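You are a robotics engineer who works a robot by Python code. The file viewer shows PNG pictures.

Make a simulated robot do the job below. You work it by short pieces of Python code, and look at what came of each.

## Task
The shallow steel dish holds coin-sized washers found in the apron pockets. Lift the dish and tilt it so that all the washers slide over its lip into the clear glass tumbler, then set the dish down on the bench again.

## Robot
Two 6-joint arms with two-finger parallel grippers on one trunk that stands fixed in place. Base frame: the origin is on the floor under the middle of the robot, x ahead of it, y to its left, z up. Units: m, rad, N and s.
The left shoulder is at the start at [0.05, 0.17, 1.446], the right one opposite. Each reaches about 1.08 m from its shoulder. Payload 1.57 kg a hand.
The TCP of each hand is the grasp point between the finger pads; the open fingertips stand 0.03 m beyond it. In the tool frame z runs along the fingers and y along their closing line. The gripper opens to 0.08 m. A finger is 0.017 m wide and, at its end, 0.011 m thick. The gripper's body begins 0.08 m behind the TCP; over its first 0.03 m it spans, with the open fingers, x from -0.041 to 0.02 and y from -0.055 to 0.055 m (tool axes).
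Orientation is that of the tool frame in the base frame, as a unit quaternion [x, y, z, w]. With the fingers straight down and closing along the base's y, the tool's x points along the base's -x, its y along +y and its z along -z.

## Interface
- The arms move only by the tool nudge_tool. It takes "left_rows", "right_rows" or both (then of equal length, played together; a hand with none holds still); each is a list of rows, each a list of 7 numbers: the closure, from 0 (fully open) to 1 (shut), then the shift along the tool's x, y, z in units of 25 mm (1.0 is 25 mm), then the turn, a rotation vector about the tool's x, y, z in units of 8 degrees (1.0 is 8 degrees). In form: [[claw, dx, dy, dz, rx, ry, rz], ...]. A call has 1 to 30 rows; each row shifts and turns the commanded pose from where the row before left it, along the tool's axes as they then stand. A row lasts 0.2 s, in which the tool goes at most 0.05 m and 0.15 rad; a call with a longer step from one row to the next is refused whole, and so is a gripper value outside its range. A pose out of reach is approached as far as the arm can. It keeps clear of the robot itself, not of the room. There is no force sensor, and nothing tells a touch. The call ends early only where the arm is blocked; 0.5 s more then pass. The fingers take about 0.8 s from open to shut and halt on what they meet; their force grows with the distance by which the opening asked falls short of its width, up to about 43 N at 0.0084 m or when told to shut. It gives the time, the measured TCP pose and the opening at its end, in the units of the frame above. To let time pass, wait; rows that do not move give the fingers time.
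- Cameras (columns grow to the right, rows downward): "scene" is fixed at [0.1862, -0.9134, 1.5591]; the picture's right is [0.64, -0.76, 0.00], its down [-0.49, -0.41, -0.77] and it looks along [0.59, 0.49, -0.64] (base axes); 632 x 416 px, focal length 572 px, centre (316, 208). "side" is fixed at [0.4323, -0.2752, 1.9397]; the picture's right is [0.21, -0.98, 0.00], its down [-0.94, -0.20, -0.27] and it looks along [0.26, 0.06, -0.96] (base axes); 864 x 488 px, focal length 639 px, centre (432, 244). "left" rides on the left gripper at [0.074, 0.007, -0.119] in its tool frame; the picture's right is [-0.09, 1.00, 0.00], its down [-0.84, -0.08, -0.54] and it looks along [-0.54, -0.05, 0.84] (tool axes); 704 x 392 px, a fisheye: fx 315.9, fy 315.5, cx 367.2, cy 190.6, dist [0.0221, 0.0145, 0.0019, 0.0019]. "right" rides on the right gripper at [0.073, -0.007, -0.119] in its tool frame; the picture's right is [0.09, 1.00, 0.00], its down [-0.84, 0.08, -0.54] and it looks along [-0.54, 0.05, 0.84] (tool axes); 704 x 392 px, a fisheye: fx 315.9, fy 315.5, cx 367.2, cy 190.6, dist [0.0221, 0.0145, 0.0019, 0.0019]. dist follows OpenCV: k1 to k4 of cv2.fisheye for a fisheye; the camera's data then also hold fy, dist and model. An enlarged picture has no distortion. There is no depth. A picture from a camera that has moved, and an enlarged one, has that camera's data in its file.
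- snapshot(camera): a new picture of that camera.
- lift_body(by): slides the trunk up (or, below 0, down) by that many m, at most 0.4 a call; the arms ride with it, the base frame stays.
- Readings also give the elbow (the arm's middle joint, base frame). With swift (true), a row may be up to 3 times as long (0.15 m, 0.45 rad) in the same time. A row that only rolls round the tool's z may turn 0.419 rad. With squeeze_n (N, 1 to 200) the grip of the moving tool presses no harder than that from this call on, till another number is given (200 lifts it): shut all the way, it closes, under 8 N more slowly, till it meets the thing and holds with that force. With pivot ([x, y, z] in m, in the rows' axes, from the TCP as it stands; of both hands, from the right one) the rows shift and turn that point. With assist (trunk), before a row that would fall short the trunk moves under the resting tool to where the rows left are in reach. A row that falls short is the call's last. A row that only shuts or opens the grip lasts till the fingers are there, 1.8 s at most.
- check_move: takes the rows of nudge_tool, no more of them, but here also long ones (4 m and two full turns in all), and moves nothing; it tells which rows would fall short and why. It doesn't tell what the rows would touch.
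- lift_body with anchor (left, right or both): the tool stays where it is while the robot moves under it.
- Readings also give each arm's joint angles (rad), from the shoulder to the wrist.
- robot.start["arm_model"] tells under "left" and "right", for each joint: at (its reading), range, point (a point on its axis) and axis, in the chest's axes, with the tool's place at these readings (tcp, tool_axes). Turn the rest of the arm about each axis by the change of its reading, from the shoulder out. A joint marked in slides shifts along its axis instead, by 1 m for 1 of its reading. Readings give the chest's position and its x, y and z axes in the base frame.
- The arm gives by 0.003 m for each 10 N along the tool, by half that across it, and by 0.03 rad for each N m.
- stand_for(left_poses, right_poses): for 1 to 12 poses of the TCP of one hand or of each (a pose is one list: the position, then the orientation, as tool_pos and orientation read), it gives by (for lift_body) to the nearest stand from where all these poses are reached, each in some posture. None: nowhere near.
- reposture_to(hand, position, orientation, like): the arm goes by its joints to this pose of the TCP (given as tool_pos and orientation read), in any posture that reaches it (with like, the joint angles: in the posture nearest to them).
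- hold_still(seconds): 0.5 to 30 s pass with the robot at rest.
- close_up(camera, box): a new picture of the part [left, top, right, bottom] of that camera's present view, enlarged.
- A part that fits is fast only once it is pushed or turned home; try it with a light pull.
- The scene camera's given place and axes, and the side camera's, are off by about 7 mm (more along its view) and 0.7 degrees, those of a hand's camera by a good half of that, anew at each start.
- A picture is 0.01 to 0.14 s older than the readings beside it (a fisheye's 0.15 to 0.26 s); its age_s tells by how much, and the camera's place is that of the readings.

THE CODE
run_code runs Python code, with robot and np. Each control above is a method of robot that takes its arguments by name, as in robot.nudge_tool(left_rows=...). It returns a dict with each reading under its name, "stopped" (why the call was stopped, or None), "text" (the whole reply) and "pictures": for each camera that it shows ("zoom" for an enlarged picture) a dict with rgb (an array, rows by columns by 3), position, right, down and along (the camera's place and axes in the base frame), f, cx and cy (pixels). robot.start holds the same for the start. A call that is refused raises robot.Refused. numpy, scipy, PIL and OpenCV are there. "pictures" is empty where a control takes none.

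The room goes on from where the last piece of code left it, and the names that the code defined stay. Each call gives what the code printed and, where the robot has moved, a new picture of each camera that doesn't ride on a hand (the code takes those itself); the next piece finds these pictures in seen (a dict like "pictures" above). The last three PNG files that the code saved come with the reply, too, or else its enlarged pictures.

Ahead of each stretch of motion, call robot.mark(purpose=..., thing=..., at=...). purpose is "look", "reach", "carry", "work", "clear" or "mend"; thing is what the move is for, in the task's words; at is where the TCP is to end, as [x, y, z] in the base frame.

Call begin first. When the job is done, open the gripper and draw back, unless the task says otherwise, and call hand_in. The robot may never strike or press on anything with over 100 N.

Request:
begin()

```text
The code runs in /workdir/runs/start0.
time: 0.0
left_tool_pos: [0.795, 0.1707, 1.2248]
left_orientation: [0.0, 1.0, -0.001, -0.001]
left_gripper_width: 0.0801
left_joint angles: [0.0, 0.0, 0.147, 0.195, 0.0, -1.571, 0.0]
left_elbow: [0.6924, 0.1701, 1.4456]
right_tool_pos: [0.4154, -0.489, 1.2242]
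right_orientation: [0.0, 1.0, -0.001, -0.001]
right_gripper_width: 0.0801
right_joint angles: [0.717, 0.0, 0.049, 0.035, 0.0, -1.571, -0.717]
right_elbow: [0.34, -0.4237, 1.4451]
trunk travel left (down, up): [-0.951, 0.019]
chest position: [0.0007, -0.0005, 1.4461]
chest axes: [[1.0, 0.0002, -0.0012], [-0.0002, 1.0, 0.0005], [0.0012, -0.0005, 1.0]]
at 0 s; pictures: scene, side
```

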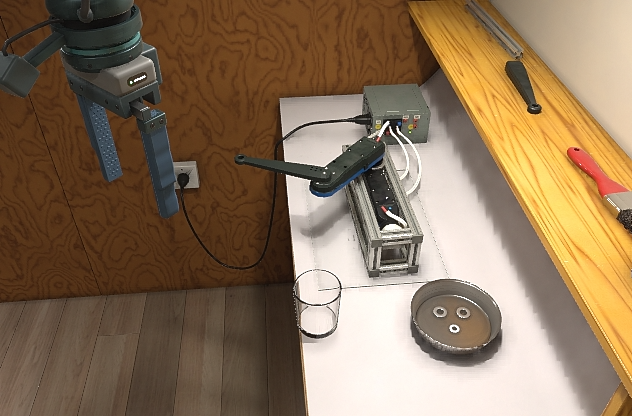

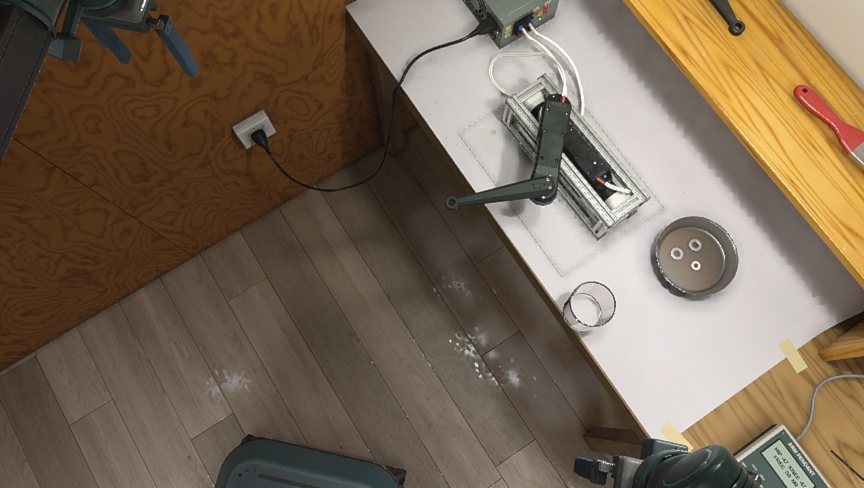

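```python
import json
def show(d, ind=0):
    for k,v in d.items():
        if k=='rgb': continue
        if isinstance(v,dict):
            print(' '*ind+k+':'); show(v,ind+2)
        else: print(' '*ind+str(k), v)
show(robot.start)
z1=robot.close_up(camera='scene',box=[280,250,520,380])
z2=robot.close_up(camera='side',box=[550,200,760,340])
show(z1['pictures'])
```

```text
stopped None
text time: 0.0
left_tool_pos: [0.795, 0.1707, 1.2248]
left_orientation: [0.0, 1.0, -0.001, -0.001]
left_gripper_width: 0.0801
left_joint angles: [0.0, 0.0, 0.147, 0.195, 0.0, -1.571, 0.0]
left_elbow: [0.6924, 0.1701, 1.4456]
right_tool_pos: [0.4154, -0.489, 1.2242]
right_orientation: [0.0, 1.0, -0.001, -0.001]
right_gripper_width: 0.0801
right_joint angles: [0.717, 0.0, 0.049, 0.035, 0.0, -1.571, -0.717]
right_elbow: [0.34, -0.4237, 1.4451]
trunk travel left (down, up): [-0.951, 0.019]
chest position: [0.0007, -0.0005, 1.4461]
chest axes: [[1.0, 0.0002, -0.0012], [-0.0002, 1.0, 0.0005], [0.0012, -0.0005, 1.0]]
time 0.0
left_tool_pos [0.795, 0.1707, 1.2248]
left_orientation [0.0, 1.0, -0.001, -0.001]
left_gripper_width 0.0801
left_joint angles [0.0, 0.0, 0.147, 0.195, 0.0, -1.571, 0.0]
left_elbow [0.6924, 0.1701, 1.4456]
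right_tool_pos [0.4154, -0.489, 1.2242]
right_orientation [0.0, 1.0, -0.001, -0.001]
right_gripper_width 0.0801
right_joint angles [0.717, 0.0, 0.049, 0.035, 0.0, -1.571, -0.717]
right_elbow [0.34, -0.4237, 1.4451]
trunk travel left (down, up) [-0.951, 0.019]
chest position [0.0007, -0.0005, 1.4461]
chest axes [[1.0, 0.0002, -0.0012], [-0.0002, 1.0, 0.0005], [0.0012, -0.0005, 1.0]]
pictures:
  scene:
    position [ 0.1862 -0.9134  1.5591]
    right [ 0.6442 -0.7648  0.    ]
    down [-0.4905 -0.4132 -0.7673]
    along [ 0.5868  0.4943 -0.6413]
    f 571.5
    cx 316.0
    cy 208.0
    age_s 0.034
  right:
    position [ 0.3429 -0.4965  1.3439]
    right [-0.0928  0.9957  0.0017]
    down [0.8377 0.0771 0.5406]
    along [ 0.5382  0.0515 -0.8412]
    f 315.9
    cx 367.2
    cy 190.6
    fy 315.5
    dist [0.0221 0.0145 0.0019 0.0019]
    model fisheye
    age_s 0.187
  left:
    position [0.7211 0.1758 1.3443]
    right [ 9.280e-02  9.957e-01 -1.000e-04]
    down [ 0.8367 -0.0779  0.5422]
    along [ 0.5399 -0.0504 -0.8402]
    f 315.9
    cx 367.2
    cy 190.6
    fy 315.5
    dist [0.0221 0.0145 0.0019 0.0019]
    model fisheye
    age_s 0.199
  side:
    position [ 0.4323 -0.2752  1.9397]
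    right [ 0.2109 -0.9775  0.    ]
    down [-0.9422 -0.2033 -0.2663]
    along [ 0.2603  0.0562 -0.9639]
    f 638.7
    cx 432.0
    cy 244.0
    age_s 0.056
arm_model:
  left:
    at [0.0, 0.0, 0.14643, 0.19583, 0.0, -1.57062, 0.0]
    range [[-1.8675, 1.8675], [0.0, 0.0], [0.0, 0.24435], [0.0, 0.24435], [-2.86234, 2.86234], [-2.00713, 2.00713], [-3.00197, 3.00197]]
    point [[0.0483, 0.1706, -0.1093], [0.0482, 0.1707, 0.0007], [0.4746, 0.1707, 0.0012], [0.6904, 0.1707, 0.0015], [0.6904, 0.1707, 0.0015], [0.7904, 0.1707, 0.0016], [0.7905, 0.1707, -0.0634]]
    axis [[-0.0012, 0.0005, 1.0], [0.0, 0.0, 0.0], [1.0, 0.0, 0.0012], [1.0, 0.0, 0.0012], [-1.0, 0.0, -0.0012], [0.0, -1.0, 0.0004], [-0.0015, 0.0004, 1.0]]
    slides [False, False, True, True, False, False, False]
    tcp [0.7907, 0.1706, -0.2184]
    tool_axes [[-1.0, 0.0, -0.0015], [0.0, 1.0, -0.0004], [0.0015, -0.0004, -1.0]]
  right:
    at [0.71803, 0.00017, 0.04922, 0.03508, 0.0, -1.57062, -0.7182]
    range [[-1.8675, 1.8675], [0.0, 0.0], [0.0, 0.24435], [0.0, 0.24435], [-2.86234, 2.86234], [-2.00713, 2.00713], [-3.00197, 3.00197]]
    point [[0.0483, -0.1694, -0.1091], [0.0482, -0.1693, 0.0009], [0.2961, -0.3859, 0.0013], [0.3376, -0.4221, 0.0013], [0.3376, -0.4221, 0.0013], [0.4129, -0.4879, 0.0015], [0.413, -0.4879, -0.0635]]
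    axis [[0.0012, -0.0005, -1.0], [0.0, 0.0, 0.0], [0.7531, -0.658, 0.0013], [0.7531, -0.658, 0.0013], [0.7531, -0.658, 0.0013], [-0.658, -0.7531, -0.0005], [0.0014, -0.0005, -1.0]]
    slides [False, False, True, True, False, False, False]
    tcp [0.4132, -0.488, -0.2185]
    tool_axes [[-1.0, -0.0001, -0.0014], [-0.0001, 1.0, -0.0005], [0.0014, -0.0005, -1.0]]
zoom:
  position [ 0.1862 -0.9134  1.5591]
  right [ 0.6442 -0.7648  0.    ]
  down [-0.4905 -0.4132 -0.7673]
  along [ 0.5868  0.4943 -0.6413]
  f 1504.9
  cx 94.8
  cy -73.8
  age_s 0.034
at 0 s; pictures: 002_zoom.png, 003_zoom.png
```

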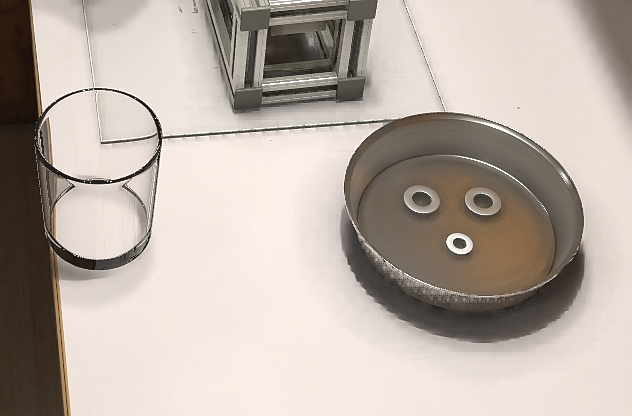

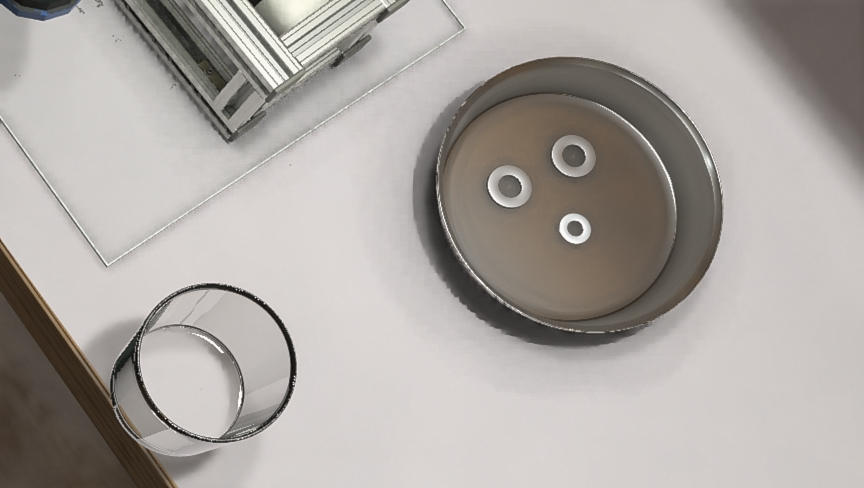

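```python
from PIL import Image
P={}
P['sc_d']=robot.close_up(camera='scene',box=[400,265,515,365])['pictures']['zoom']
P['sc_g']=robot.close_up(camera='scene',box=[265,260,375,345])['pictures']['zoom']
P['si_d']=robot.close_up(camera='side',box=[630,205,770,310])['pictures']['zoom']
P['si_g']=robot.close_up(camera='side',box=[530,265,650,345])['pictures']['zoom']
P['r']=robot.snapshot(camera='right')['pictures']['right']
for k,v in P.items():
    print(k, v['rgb'].shape, v['f'],v['cx'],v['cy'])
Image.fromarray(P['sc_d']['rgb']).save('a.png')
Image.fromarray(P['sc_g']['rgb']).save('b.png')
Image.fromarray(P['r']['rgb']).save('c.png')
```

```text
sc_d (416, 632, 3) 2377.3 -272.6 -237.1
sc_g (416, 632, 3) 2796.9 296.4 -254.5
si_d (488, 864, 3) 2968.5 -813.6 181.3
si_g (488, 864, 3) 3896.1 -531.8 -128.1
r (392, 704, 3) 315.9 367.2 190.6
at 0 s; pictures: a.png, b.png, c.png
```

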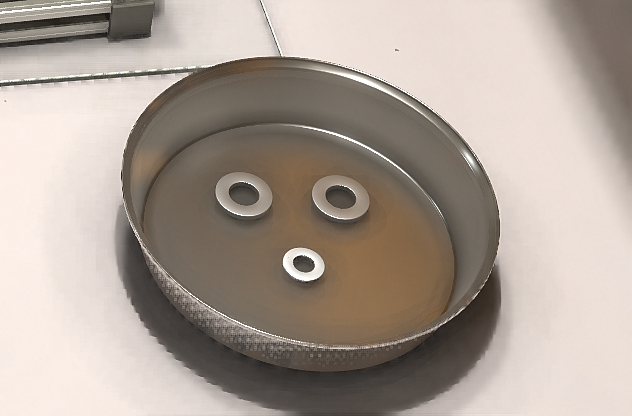

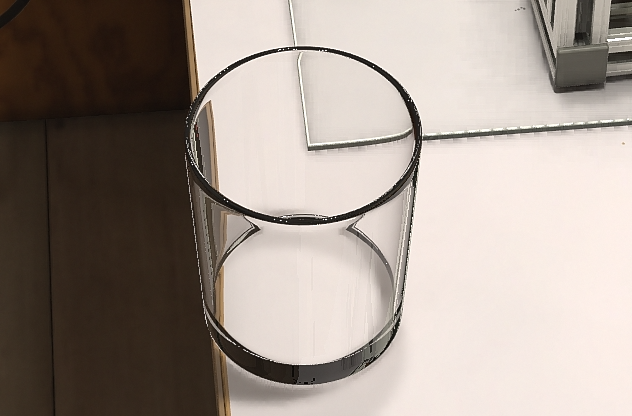

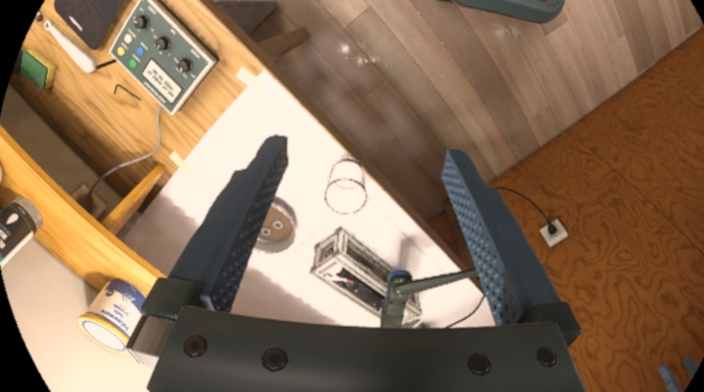

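```python
Image.fromarray(P['si_d']['rgb']).save('a.png')
Image.fromarray(P['si_g']['rgb']).save('b.png')
P['r_z']=robot.close_up(camera='right',box=[230,130,400,270])['pictures']['zoom']
Image.fromarray(P['r_z']['rgb']).save('c.png')
show(P['r_z'])
```

```text
position [ 0.3429 -0.4965  1.3439]
right [-0.0928  0.9957  0.0017]
down [0.8377 0.0771 0.5406]
along [ 0.5382  0.0515 -0.8412]
f 1218.7
cx 574.3
cy 311.3
age_s 0.187
at 0 s; pictures: a.png, b.png, c.png
```

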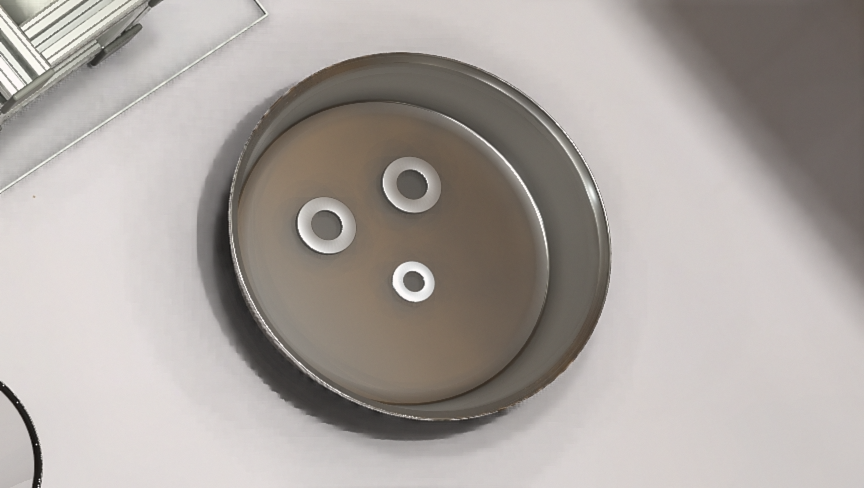

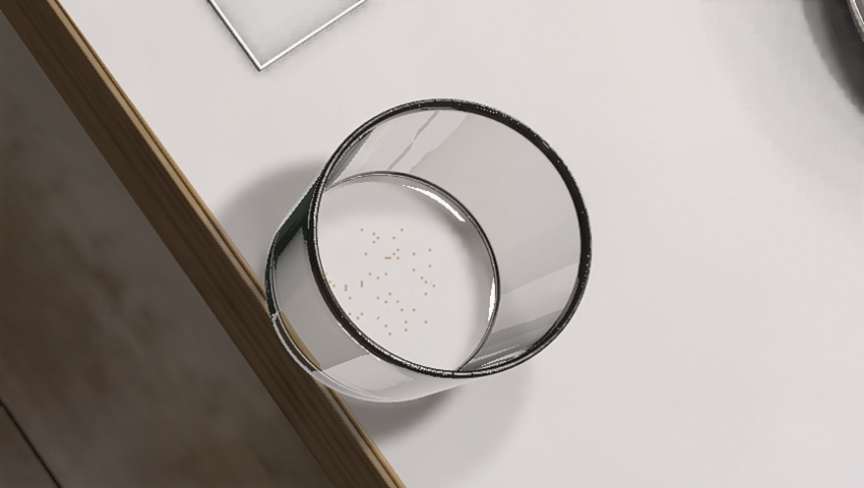

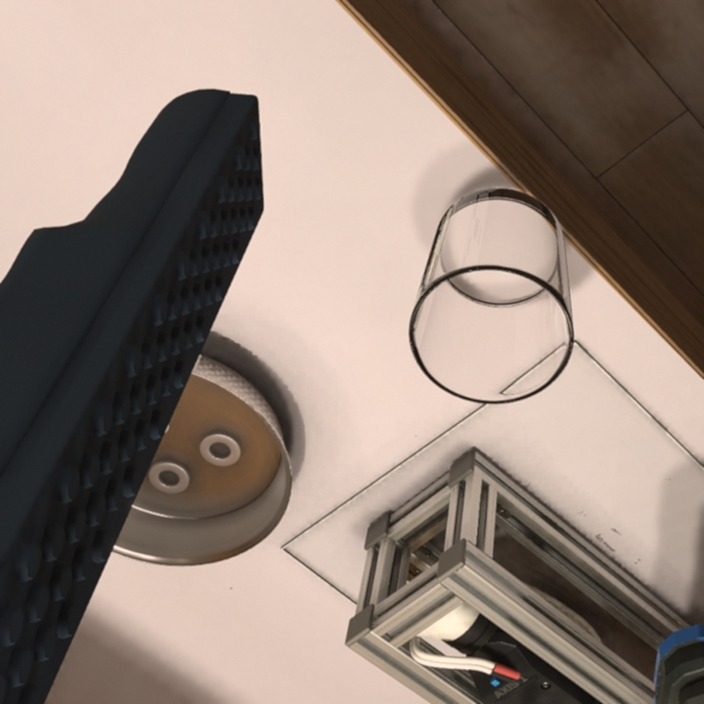

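```python
from scipy.optimize import least_squares
from scipy.spatial.transform import Rotation as R
import cv2
def ray(c,uv):
    u,v=uv
    d=np.array(c['along'])+np.array(c['right'])*(u-c['cx'])/c['f']+np.array(c['down'])*(v-c['cy'])/c['f']
    return np.array(c['position']),d/np.linalg.norm(d)
def tri(obs):
    A=np.zeros((3,3));b=np.zeros(3);rs=[]
    for c,uv in obs:
        o,d=ray(c,uv);M=np.eye(3)-np.outer(d,d);A+=M;b+=M@o;rs.append((o,M))
    p=np.linalg.solve(A,b)
    return p,[np.linalg.norm(M@(p-o)) for o,M in rs]
def proj(c,p):
    p=np.atleast_2d(p)-np.array(c['position'])
    z=p@np.array(c['along'])
    return np.stack([c['cx']+c['f']*(p@np.array(c['right']))/z,c['cy']+c['f']*(p@np.array(c['down']))/z],-1)
def onz(c,uv,z):
    o,d=ray(c,uv);return o+d*(z-o[2])/d[2]
pts={'A':[('sc_d',(243.5,195)),('si_d',(326,225)),('r_z',(220,449))],
'B':[('sc_d',(340.5,197)),('si_d',(412,184)),('r_z',(169,477))],
'C':[('sc_d',(303.5,264.5)),('si_d',(413.5,281))],
'pc1':[('sc_g',(308,148)),('si_g',(261,69)),('r_z',(575,341))],
'pc2':[('si_d',(268,14)),('r_z',(283,548))],
'speck':[('sc_d',(397,49.5)),('r_z',(231,588))]}
np.set_printoptions(precision=4,suppress=True)
for k,o in pts.items():
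    print(k,tri([(P[c],uv) for c,uv in o]))
    if len(o)==3:
        for i,j in[(0,1),(0,2),(1,2)]:
            print('   ',i,j,tri([(P[o[m][0]],o[m][1]) for m in (i,j)]))
```

```text
A (array([ 0.8235, -0.6616,  0.7781]), [np.float64(0.0013560916692287983), np.float64(0.0016462147452111968), np.float64(0.0022707902393009727)])
    0 1 (array([ 0.8241, -0.6608,  0.779 ]), [np.float64(0.0009148120226653735), np.float64(0.0009148120226653864)])
    0 2 (array([ 0.8193, -0.6617,  0.782 ]), [np.float64(0.0010958917968078045), np.float64(0.0010958917968079435)])
    1 2 (array([ 0.8281, -0.6648,  0.7697]), [np.float64(0.00029082386225285267), np.float64(0.0002908238622526147)])
B (array([ 0.8479, -0.6935,  0.7789]), [np.float64(0.0013855695122563494), np.float64(0.0015586494368426131), np.float64(0.0023982039215008836)])
    0 1 (array([ 0.8485, -0.6927,  0.78  ]), [np.float64(0.0007500361814636628), np.float64(0.000750036181463724)])
    0 2 (array([ 0.8438, -0.6934,  0.7824]), [np.float64(0.001329679016004081), np.float64(0.0013296790160042206)])
    1 2 (array([ 0.8526, -0.6971,  0.7704]), [np.float64(0.00032991792403888446), np.float64(0.00032991792403902216)])
C (array([ 0.8087, -0.6981,  0.7782]), [np.float64(0.0007937452765470239), np.float64(0.0007937452765473154)])
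pc1 (array([ 0.737 , -0.458 ,  0.7629]), [np.float64(0.0021858197841550255), np.float64(0.00316287456400101), np.float64(0.001880625089783014)])
    0 1 (array([ 0.7373, -0.4578,  0.7644]), [np.float64(0.002513999441489387), np.float64(0.0025139994414892456)])
    0 2 (array([ 0.7322, -0.4589,  0.7675]), [np.float64(0.0003668343106696567), np.float64(0.00036683431066959017)])
    1 2 (array([ 0.7414, -0.4594,  0.7546]), [np.float64(0.0015080713261191082), np.float64(0.0015080713261190664)])
pc2 (array([ 0.9179, -0.6336,  0.7585]), [np.float64(0.0007433033836941036), np.float64(0.0007433033836941212)])
speck (array([ 0.9503, -0.6664,  0.7667]), [np.float64(0.0011536596497991396), np.float64(0.0011536596497991741)])
at 0 s; pictures: none, as the robot has not moved
```

```python
from scipy.ndimage import map_coordinates, gaussian_filter
def circ(c,r,n=120,a=None):
    t=np.linspace(0,2*np.pi,n,endpoint=False) if a is None else a
    return np.array(c)+r*np.stack([np.cos(t),np.sin(t),0*t],-1)
def fitc(obs,x0):
    def res(x):
        out=[]
        for c,uvs in obs:
            for uv in uvs:
                p=onz(c,uv,x[2]);out.append(np.hypot(*(p[:2]-x[:2]))-x[3])
        return np.array(out)
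    s=least_squares(res,x0);return s.x,np.std(s.fun)
dish_obs={'sc_d':[(121,180),(275,56),(500,225),(340,349),(135,128),(450,129),(220,319),(457,316)],
'si_d':[(228,225),(400,52),(611,250),(440,420),(290,88),(545,115),(560,375),(290,362)],
'r_z':[(292,478),(190,564),(130,557),(265,533),(270,410),(215,361)]}
gl_obs={'sc_g':[(185,138),(303,46),(423,135),(303,224)],
'si_g':[(308,230),(445,98),(592,245),(455,378)],
'r_z':[(409,332),(491,265),(574,335),(492,403)]}
xd,e=fitc([(P[k],v) for k,v in dish_obs.items()],[.83,-.69,.81,.07]);print(xd,e)
xg,e=fitc([(P[k],v) for k,v in gl_obs.items()],[.65,-.5,.86,.04]);print(xg,e)
def overlay(c,curves,name,scale=1):
    im=c['rgb'].copy()
    if scale!=1: im=cv2.resize(im,None,fx=scale,fy=scale,interpolation=cv2.INTER_CUBIC)
    cols=[(255,0,0),(0,255,0),(0,100,255),(255,255,0),(255,0,255),(0,255,255)]
    for i,cv in enumerate(curves):
        for u,v in proj(c,cv):
            if abs(u)<5000 and abs(v)<5000: cv2.circle(im,(int(round(u*scale)),int(round(v*scale))),1,cols[i%6],-1)
    Image.fromarray(im).save(name);return im
cur=[circ(xd[:3],xd[3]),circ(xg[:3],xg[3])]
overlay(P['sc_d'],cur,'a.png');overlay(P['si_d'],cur,'b.png');overlay(P['r_z'],cur,'c.png');
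```

```text
[ 0.8199 -0.6889  0.8009  0.076 ] 0.0030509255231079657
[ 0.6774 -0.5042  0.8537  0.0401] 0.0016273850897828464
at 0 s; pictures: a.png, b.png, c.png
```

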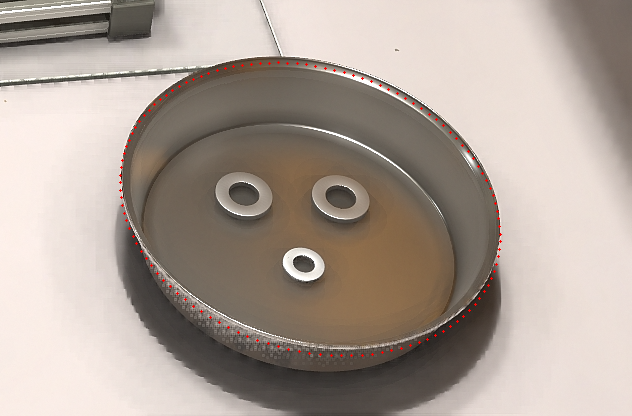

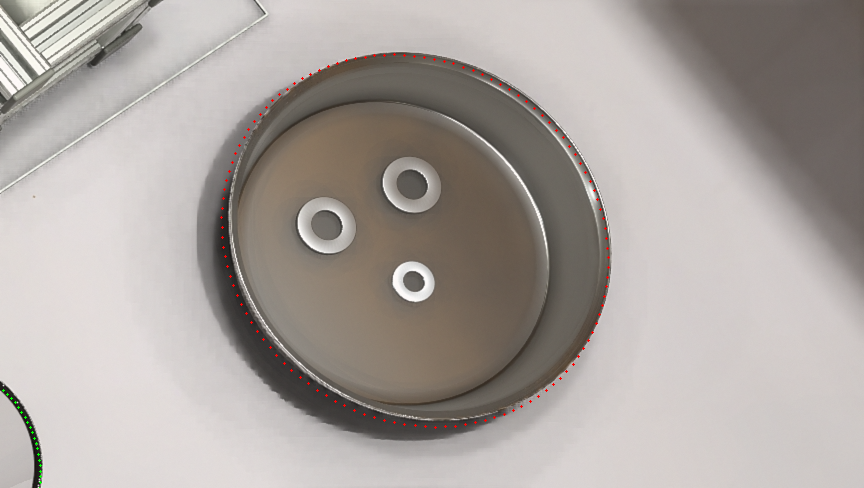

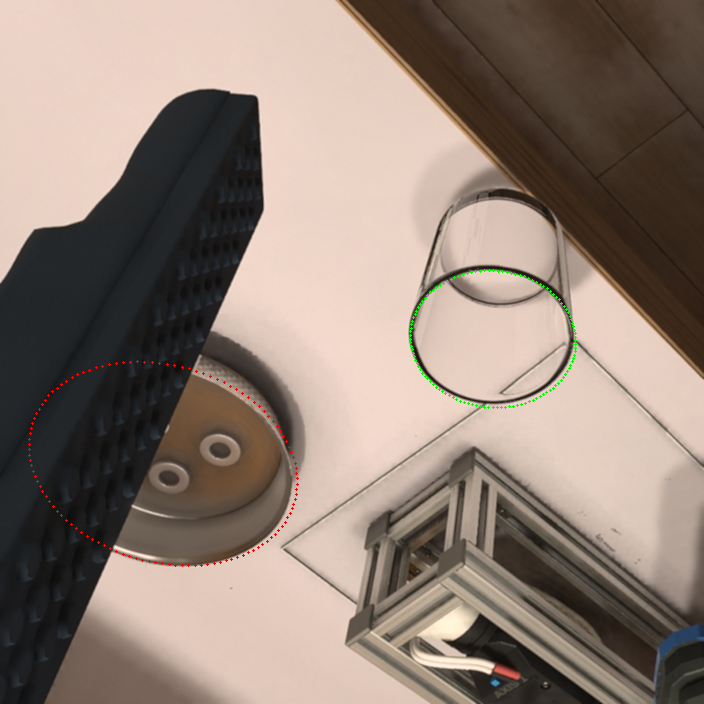

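```python
def grid(c,name,scale=2,box=None,step=20):
    im=c['rgb']
    x0,y0=0,0
    if box: x0,y0=box[:2]; im=im[box[1]:box[3],box[0]:box[2]]
    im=cv2.resize(im,None,fx=scale,fy=scale,interpolation=cv2.INTER_CUBIC).copy()
    H,W=im.shape[:2]
    ov=im.copy()
    for x in range((x0//step+1)*step,x0+int(W/scale),step):
        X=int((x-x0+.5)*scale);cv2.line(ov,(X,0),(X,H),(0,255,255),1)
    for y in range((y0//step+1)*step,y0+int(H/scale),step):
        Y=int((y-y0+.5)*scale);cv2.line(ov,(0,Y),(W,Y),(0,255,255),1)
    im=cv2.addWeighted(ov,.3,im,.7,0)
    for x in range((x0//step+1)*step,x0+int(W/scale),step):
        if (x//step)%2==0: cv2.putText(im,str(x),(int((x-x0)*scale)-10,12),0,.4,(255,0,0),1)
    for y in range((y0//step+1)*step,y0+int(H/scale),step):
        cv2.putText(im,str(y),(0,int((y-y0)*scale)+4),0,.4,(255,0,0),1)
    Image.fromarray(im).save(name)
grid(P['sc_d'],'a.png',3,[100,40,520,400])
grid(P['si_d'],'b.png',2.5,[200,40,640,450])
grid(P['r_z'],'c.png',4,[100,320,320,600])
```

```text
at 0 s; pictures: a.png, b.png, c.png
```

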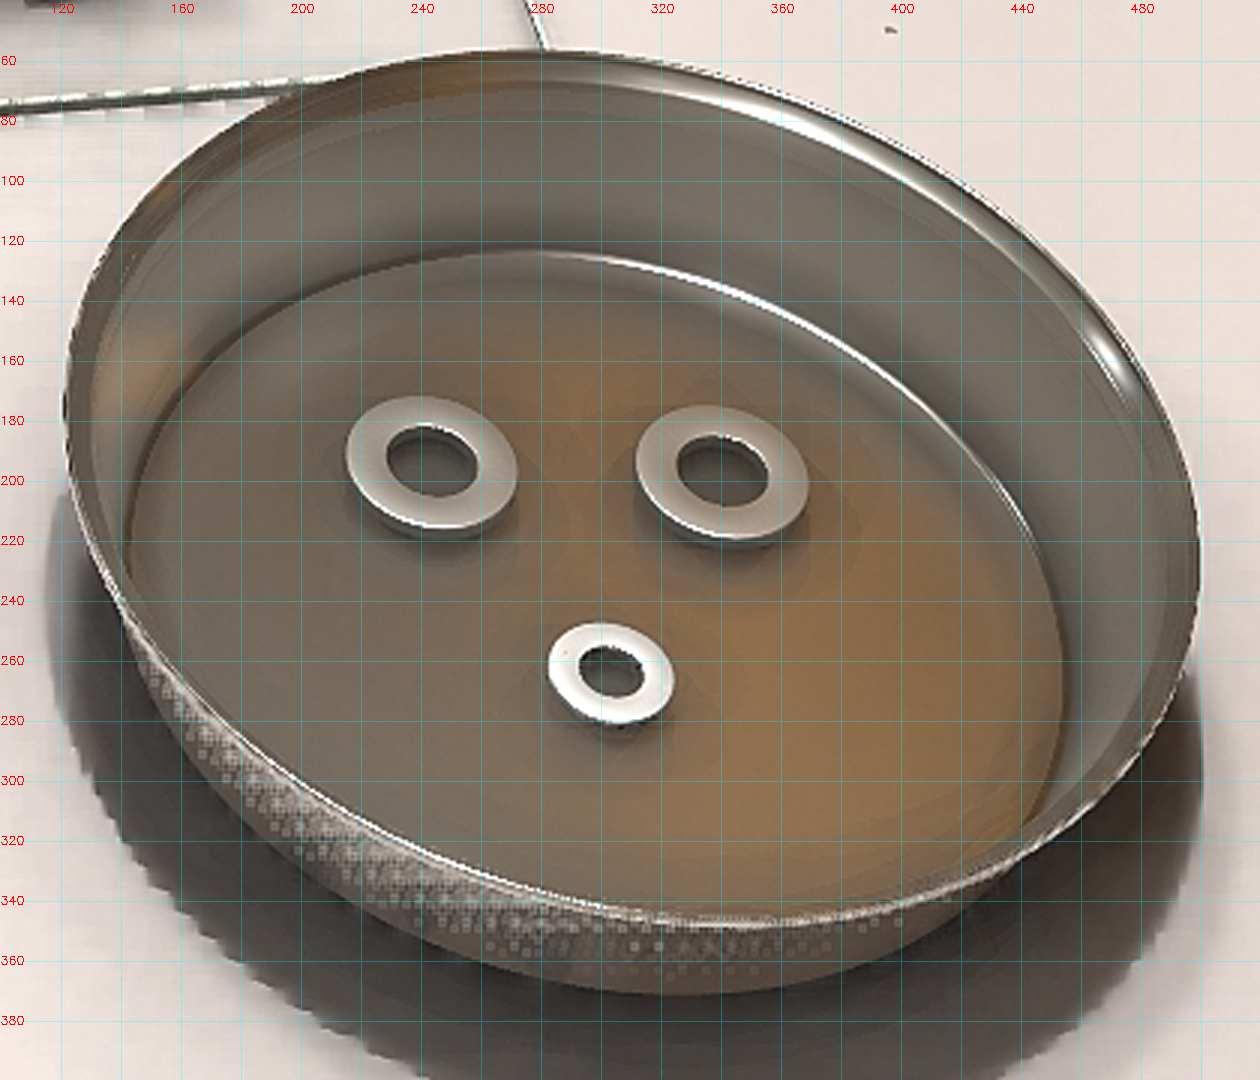

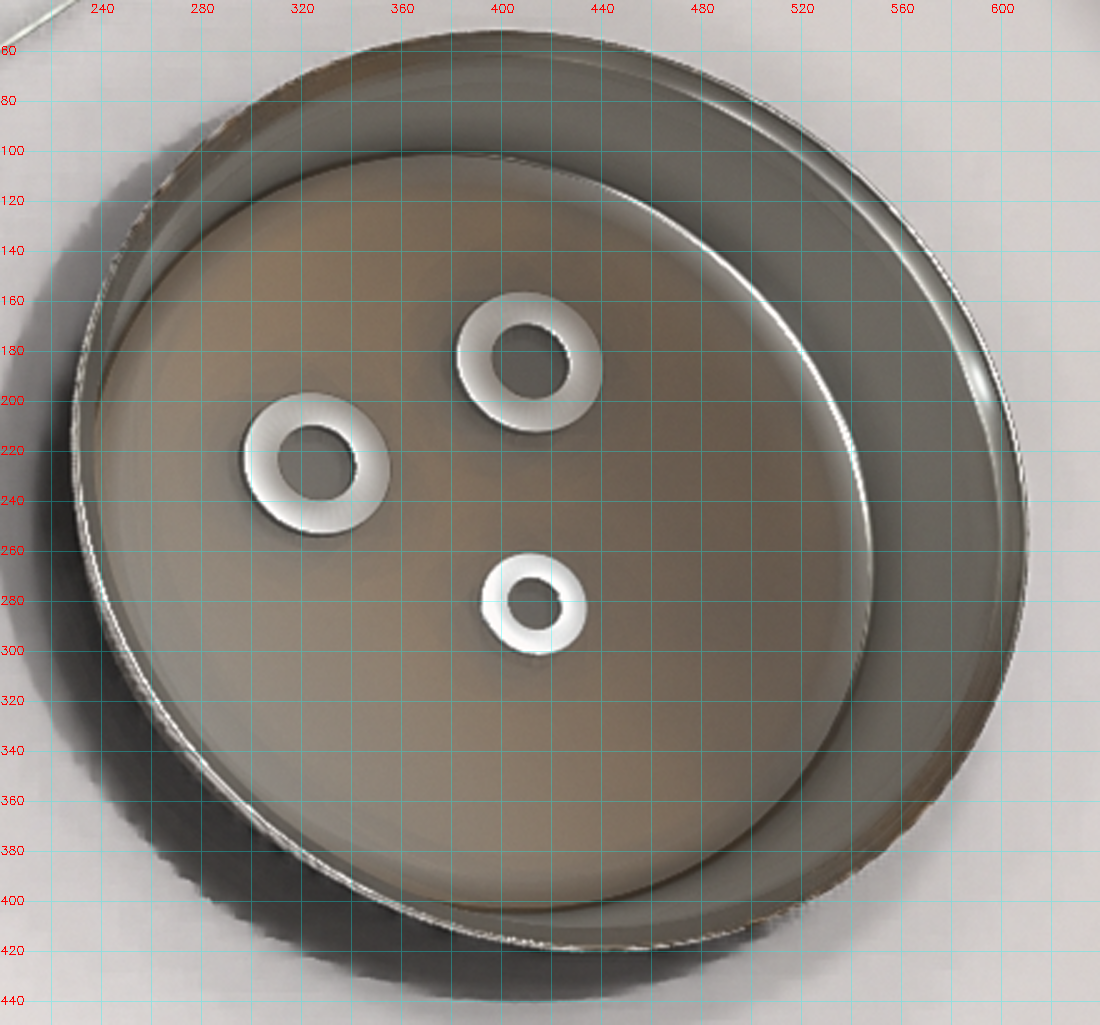

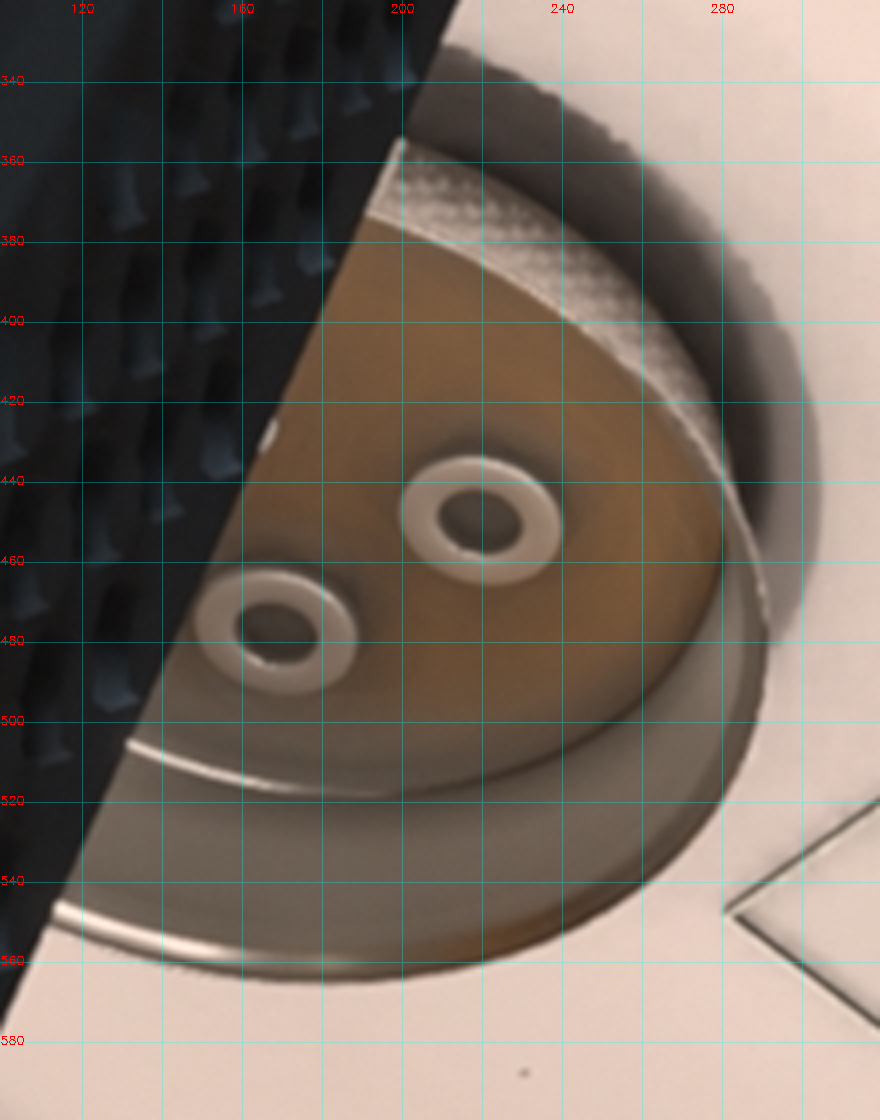

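```python
def cv_(l,x0,y0,s): return [(x0+(X+.5)/s-.5,y0+(Y+.5)/s-.5) for X,Y in l]
circs={
'rim':{'sc_d':cv_([(64,405),(98,265),(160,183),(300,92),(400,60),(520,48),(700,66),(900,148),(1050,252),(1150,385),(1200,560),(1180,690),(1100,797),(1000,868),(870,915),(740,928),(600,912),(450,865),(300,782),(180,672),(100,560)],100,40,3),
 'si_d':cv_([(71,430),(100,290),(165,183),(300,80),(400,43),(510,30),(650,52),(800,127),(900,222),(990,370),(1028,530),(1005,685),(930,805),(800,903),(700,940),(600,951),(450,930),(300,857),(180,738),(100,595)],200,40,2.5),
 'r_z':cv_([(370,212),(480,258),(600,340),(700,445),(750,545),(769,640),(745,765),(660,875),(520,952),(330,983),(180,968),(60,927)],100,320,4)},
'floor':{'sc_d':cv_([(127,550),(160,420),(260,315),(400,262),(520,250),(700,281),(850,351),(960,440),(1030,540),(1063,680),(1040,790)],100,40,3),
 'si_d':cv_([(100,380),(160,275),(280,187),(440,152),(600,183),(720,260),(820,380),(872,560),(850,700),(760,825),(650,888),(520,911),(400,893)],200,40,2.5),
 'r_z':cv_([(130,744),(250,783),(380,795),(520,772),(640,702),(705,610),(725,540)],100,320,4)},
'foot':{'sc_d':cv_([(200,760),(300,863),(450,947),(670,995),(850,968),(960,918)],100,40,3),'r_z':cv_([(410,140),(520,188),(620,270),(700,380)],100,320,4)},
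'grim':gl_obs,
'gfoot':{'sc_g':[(303,384),(225,355),(385,348)],'si_g':[(265,280),(290,348),(385,402)],'r_z':[(498,188),(460,199),(540,201)]}}
camof={'sc_d':0,'sc_g':0,'si_d':1,'si_g':1,'r_z':2}
def corr(c,e):
    d=dict(c);Rm=R.from_rotvec(e[3:]).as_matrix()
    d['position']=np.array(c['position'])+e[:3]
    for k in('right','down','along'): d[k]=Rm@np.array(c[k])
    return d
def cdist(c,uvs,cen,r):
    q=proj(c,circ(cen,r,720));cc=q.mean(0);out=[]
    for uv in uvs:
        i=np.argmin(((q-uv)**2).sum(1));t=q[(i+1)%720]-q[i-1];n=np.array([t[1],-t[0]])/np.linalg.norm(t)
        if n@(q[i]-cc)<0:n=-n
        out.append(n@(np.array(uv)-q[i]))
    return np.array(out)
pn=list(pts)
def unpack(x):
    E=x[:18].reshape(3,6);d=x[18:26];g=x[26:32];pp=x[32:].reshape(-1,3)
    C={'rim':([d[0],d[1],d[2]],d[3]),'floor':([d[0],d[1],d[4]],d[5]),'foot':([d[0],d[1],d[6]],d[7]),'grim':(g[:3],g[3]),'gfoot':([g[0],g[1],g[4]],g[5])}
    return E,C,pp
def res(x):
    E,C,pp=unpack(x);out=[]
    cams={k:corr(P[k],E[i]) for k,i in camof.items()}
    for n,o in circs.items():
        for k,uvs in o.items(): out+=list(cdist(cams[k],uvs,*C[n])/(1.5 if n!='gfoot' else 3))
    for n,p in zip(pn,pp):
        for k,uv in pts[n]: out+=list((proj(cams[k],p)[0]-uv)/(1.0 if n in 'ABC' else 2.5))
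    for i in range(3):
        s=1 if i<2 else .55
        out+=list(E[i,:3]/(.005*s))+list(E[i,3:]/(.008*s))
    out+=[(pp[0,2]-pp[1,2])/.0005,(pp[0,2]-pp[2,2])/.001,(pp[3,2]-pp[4,2])/.0005]
    return np.array(out)
x0=np.r_[np.zeros(18),[.82,-.689,.805,.075,.776,.063,.772,.065],[*xg,.765,.036],np.array([tri([(P[c],uv) for c,uv in pts[n]])[0] for n in pn]).ravel()]
s=least_squares(res,x0,x_scale=1e-3);E,C,pp=unpack(s.x)
print(np.std(s.fun));print(E);
for k,v in C.items():print(k,np.array(v[0]),round(v[1],4))
print(dict(zip(pn,pp)))
cov=np.linalg.inv(s.jac.T@s.jac);print(np.sqrt(np.diag(cov))[18:32])
cur=[circ(*v) for v in C.values()]
overlay(corr(P['sc_d'],E[0]),cur,'a.png');overlay(corr(P['sc_g'],E[0]),cur,'b.png');overlay(corr(P['r_z'],E[2]),cur,'c.png');
```

```text
0.46594804907817
[[-0.0014  0.0049 -0.0033 -0.0038 -0.0016 -0.003 ]
 [-0.0021 -0.0007  0.0047 -0.002   0.0051  0.0043]
 [ 0.001  -0.0012 -0.0004 -0.0011 -0.0002  0.0004]]
rim [ 0.8146 -0.6906  0.8087] 0.0748
floor [ 0.8146 -0.6906  0.7797] 0.0632
foot [ 0.8146 -0.6906  0.78  ] 0.0648
grim [ 0.6729 -0.5068  0.8578] 0.0398
gfoot [ 0.6729 -0.5068  0.7676] 0.0342
{'A': array([ 0.8182, -0.6627,  0.7829]), 'B': array([ 0.8429, -0.6945,  0.7831]), 'C': array([ 0.8027, -0.6998,  0.7826]), 'pc1': array([ 0.732 , -0.4609,  0.7674]), 'pc2': array([ 0.9092, -0.6332,  0.7675]), 'speck': array([ 0.9492, -0.6676,  0.7672])}
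[0.0053 0.0034 0.0072 0.0006 0.0075 0.0006 0.0076 0.0013 0.0042 0.0029
 0.0066 0.0004 0.0079 0.0009]
at 0 s; pictures: a.png, b.png, c.png
```

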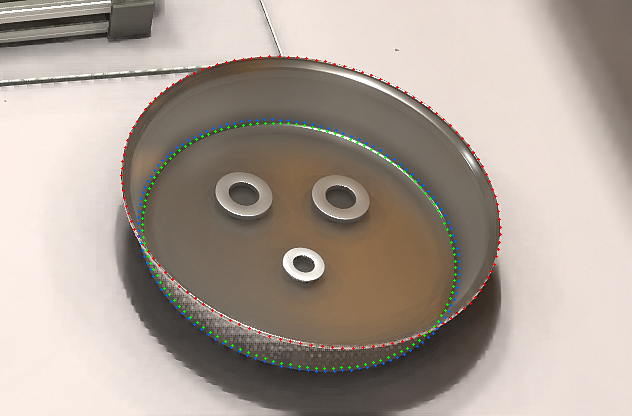

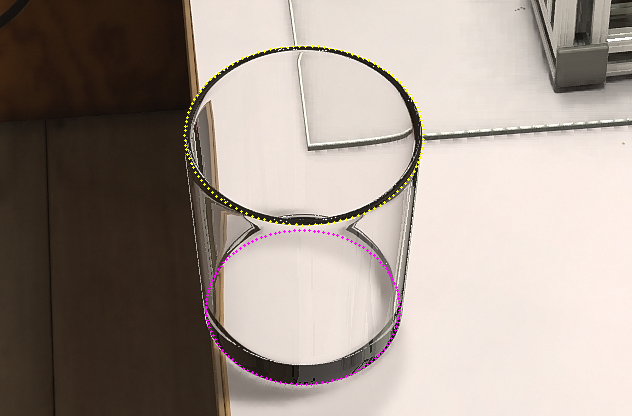

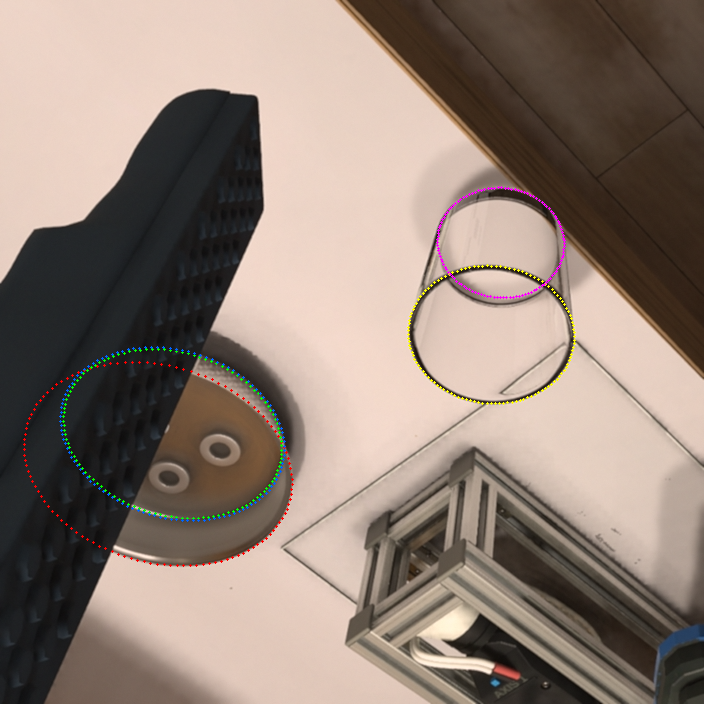

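```python
SC=corr(robot.start['pictures']['scene'],E[0]);SI=corr(robot.start['pictures']['side'],E[1])
for n,a,b in [('armtip',(239,159),(451,203)),('elbow',(322,184),(543,187)),('frame top near-left',(374,241),(603,226)),('frame top near-right',(421,236),(647,197)),('brush end',(574,153),(802,92)),('link on shelf',(534,108),(737,29)),('bench corner',(279,98),(347,8)),('socket',(183,177),(258,134)),('arm base',(372,147),(558,103))]:
    print(n,tri([(SC,a),(SI,b)]))
print('edge',[onz(SI,u,.767) for u in[(347,8),(560,310),(655,440)]])
for rows in ([[0,0,0,1,0,0,0]]*16,[[0,0,0,1,0,0,0]]*2):
    print(robot.check_move(right_rows=rows)['text'])
```

```text
armtip (array([ 0.7714, -0.2332,  0.936 ]), [np.float64(0.0012041489223385982), np.float64(0.0012041489223385965)])
elbow (array([ 0.8416, -0.3797,  0.9092]), [np.float64(0.002727222490762912), np.float64(0.0027272224907630665)])
frame top near-left (array([ 0.8223, -0.5078,  0.8509]), [np.float64(0.005334496494078952), np.float64(0.00533449649407892)])
frame top near-right (array([ 0.885 , -0.5717,  0.8601]), [np.float64(0.0001896335961576986), np.float64(0.00018963359615762333)])
brush end (array([ 1.0383, -0.7397,  1.0345]), [np.float64(0.0008424718376093642), np.float64(0.0008424718376094425)])
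link on shelf (array([ 1.1314, -0.6302,  1.0342]), [np.float64(0.0004796562278564321), np.float64(0.0004796562278563546)])
bench corner (array([1.2092, 0.0795, 0.7665]), [np.float64(0.00016380703508715112), np.float64(0.0001638070350871759)])
socket (array([0.9833, 0.2743, 0.5261]), [np.float64(0.00019057938471173948), np.float64(0.00019057938471160057)])
arm base (array([ 1.0041, -0.3782,  0.9083]), [np.float64(0.00356817160433866), np.float64(0.0035681716043386657)])
edge [array([1.209 , 0.0792, 0.767 ]), array([ 0.6685, -0.468 ,  0.767 ]), array([ 0.4763, -0.6695,  0.767 ])]
right hand would fall short: row 1, 2, 3, 4, 5, 6, 7, 8, 9, 10, 11, 12, 13, 14, 15, 16 (row 1: the arm can't take that pose from this posture; short by 0.025 m and 0.0 rad; the last pose is in reach with the trunk moved by -0.4 m; with assist the robot looks for a place from which the rows are in reach)
right hand would fall short: row 1, 2 (row 1: the arm can't take that pose from this posture; short by 0.025 m and 0.0 rad; the last pose is in reach with the trunk moved by -0.05 m; with assist the robot looks for a place from which the rows are in reach)
at 0 s; pictures: scene, side
```

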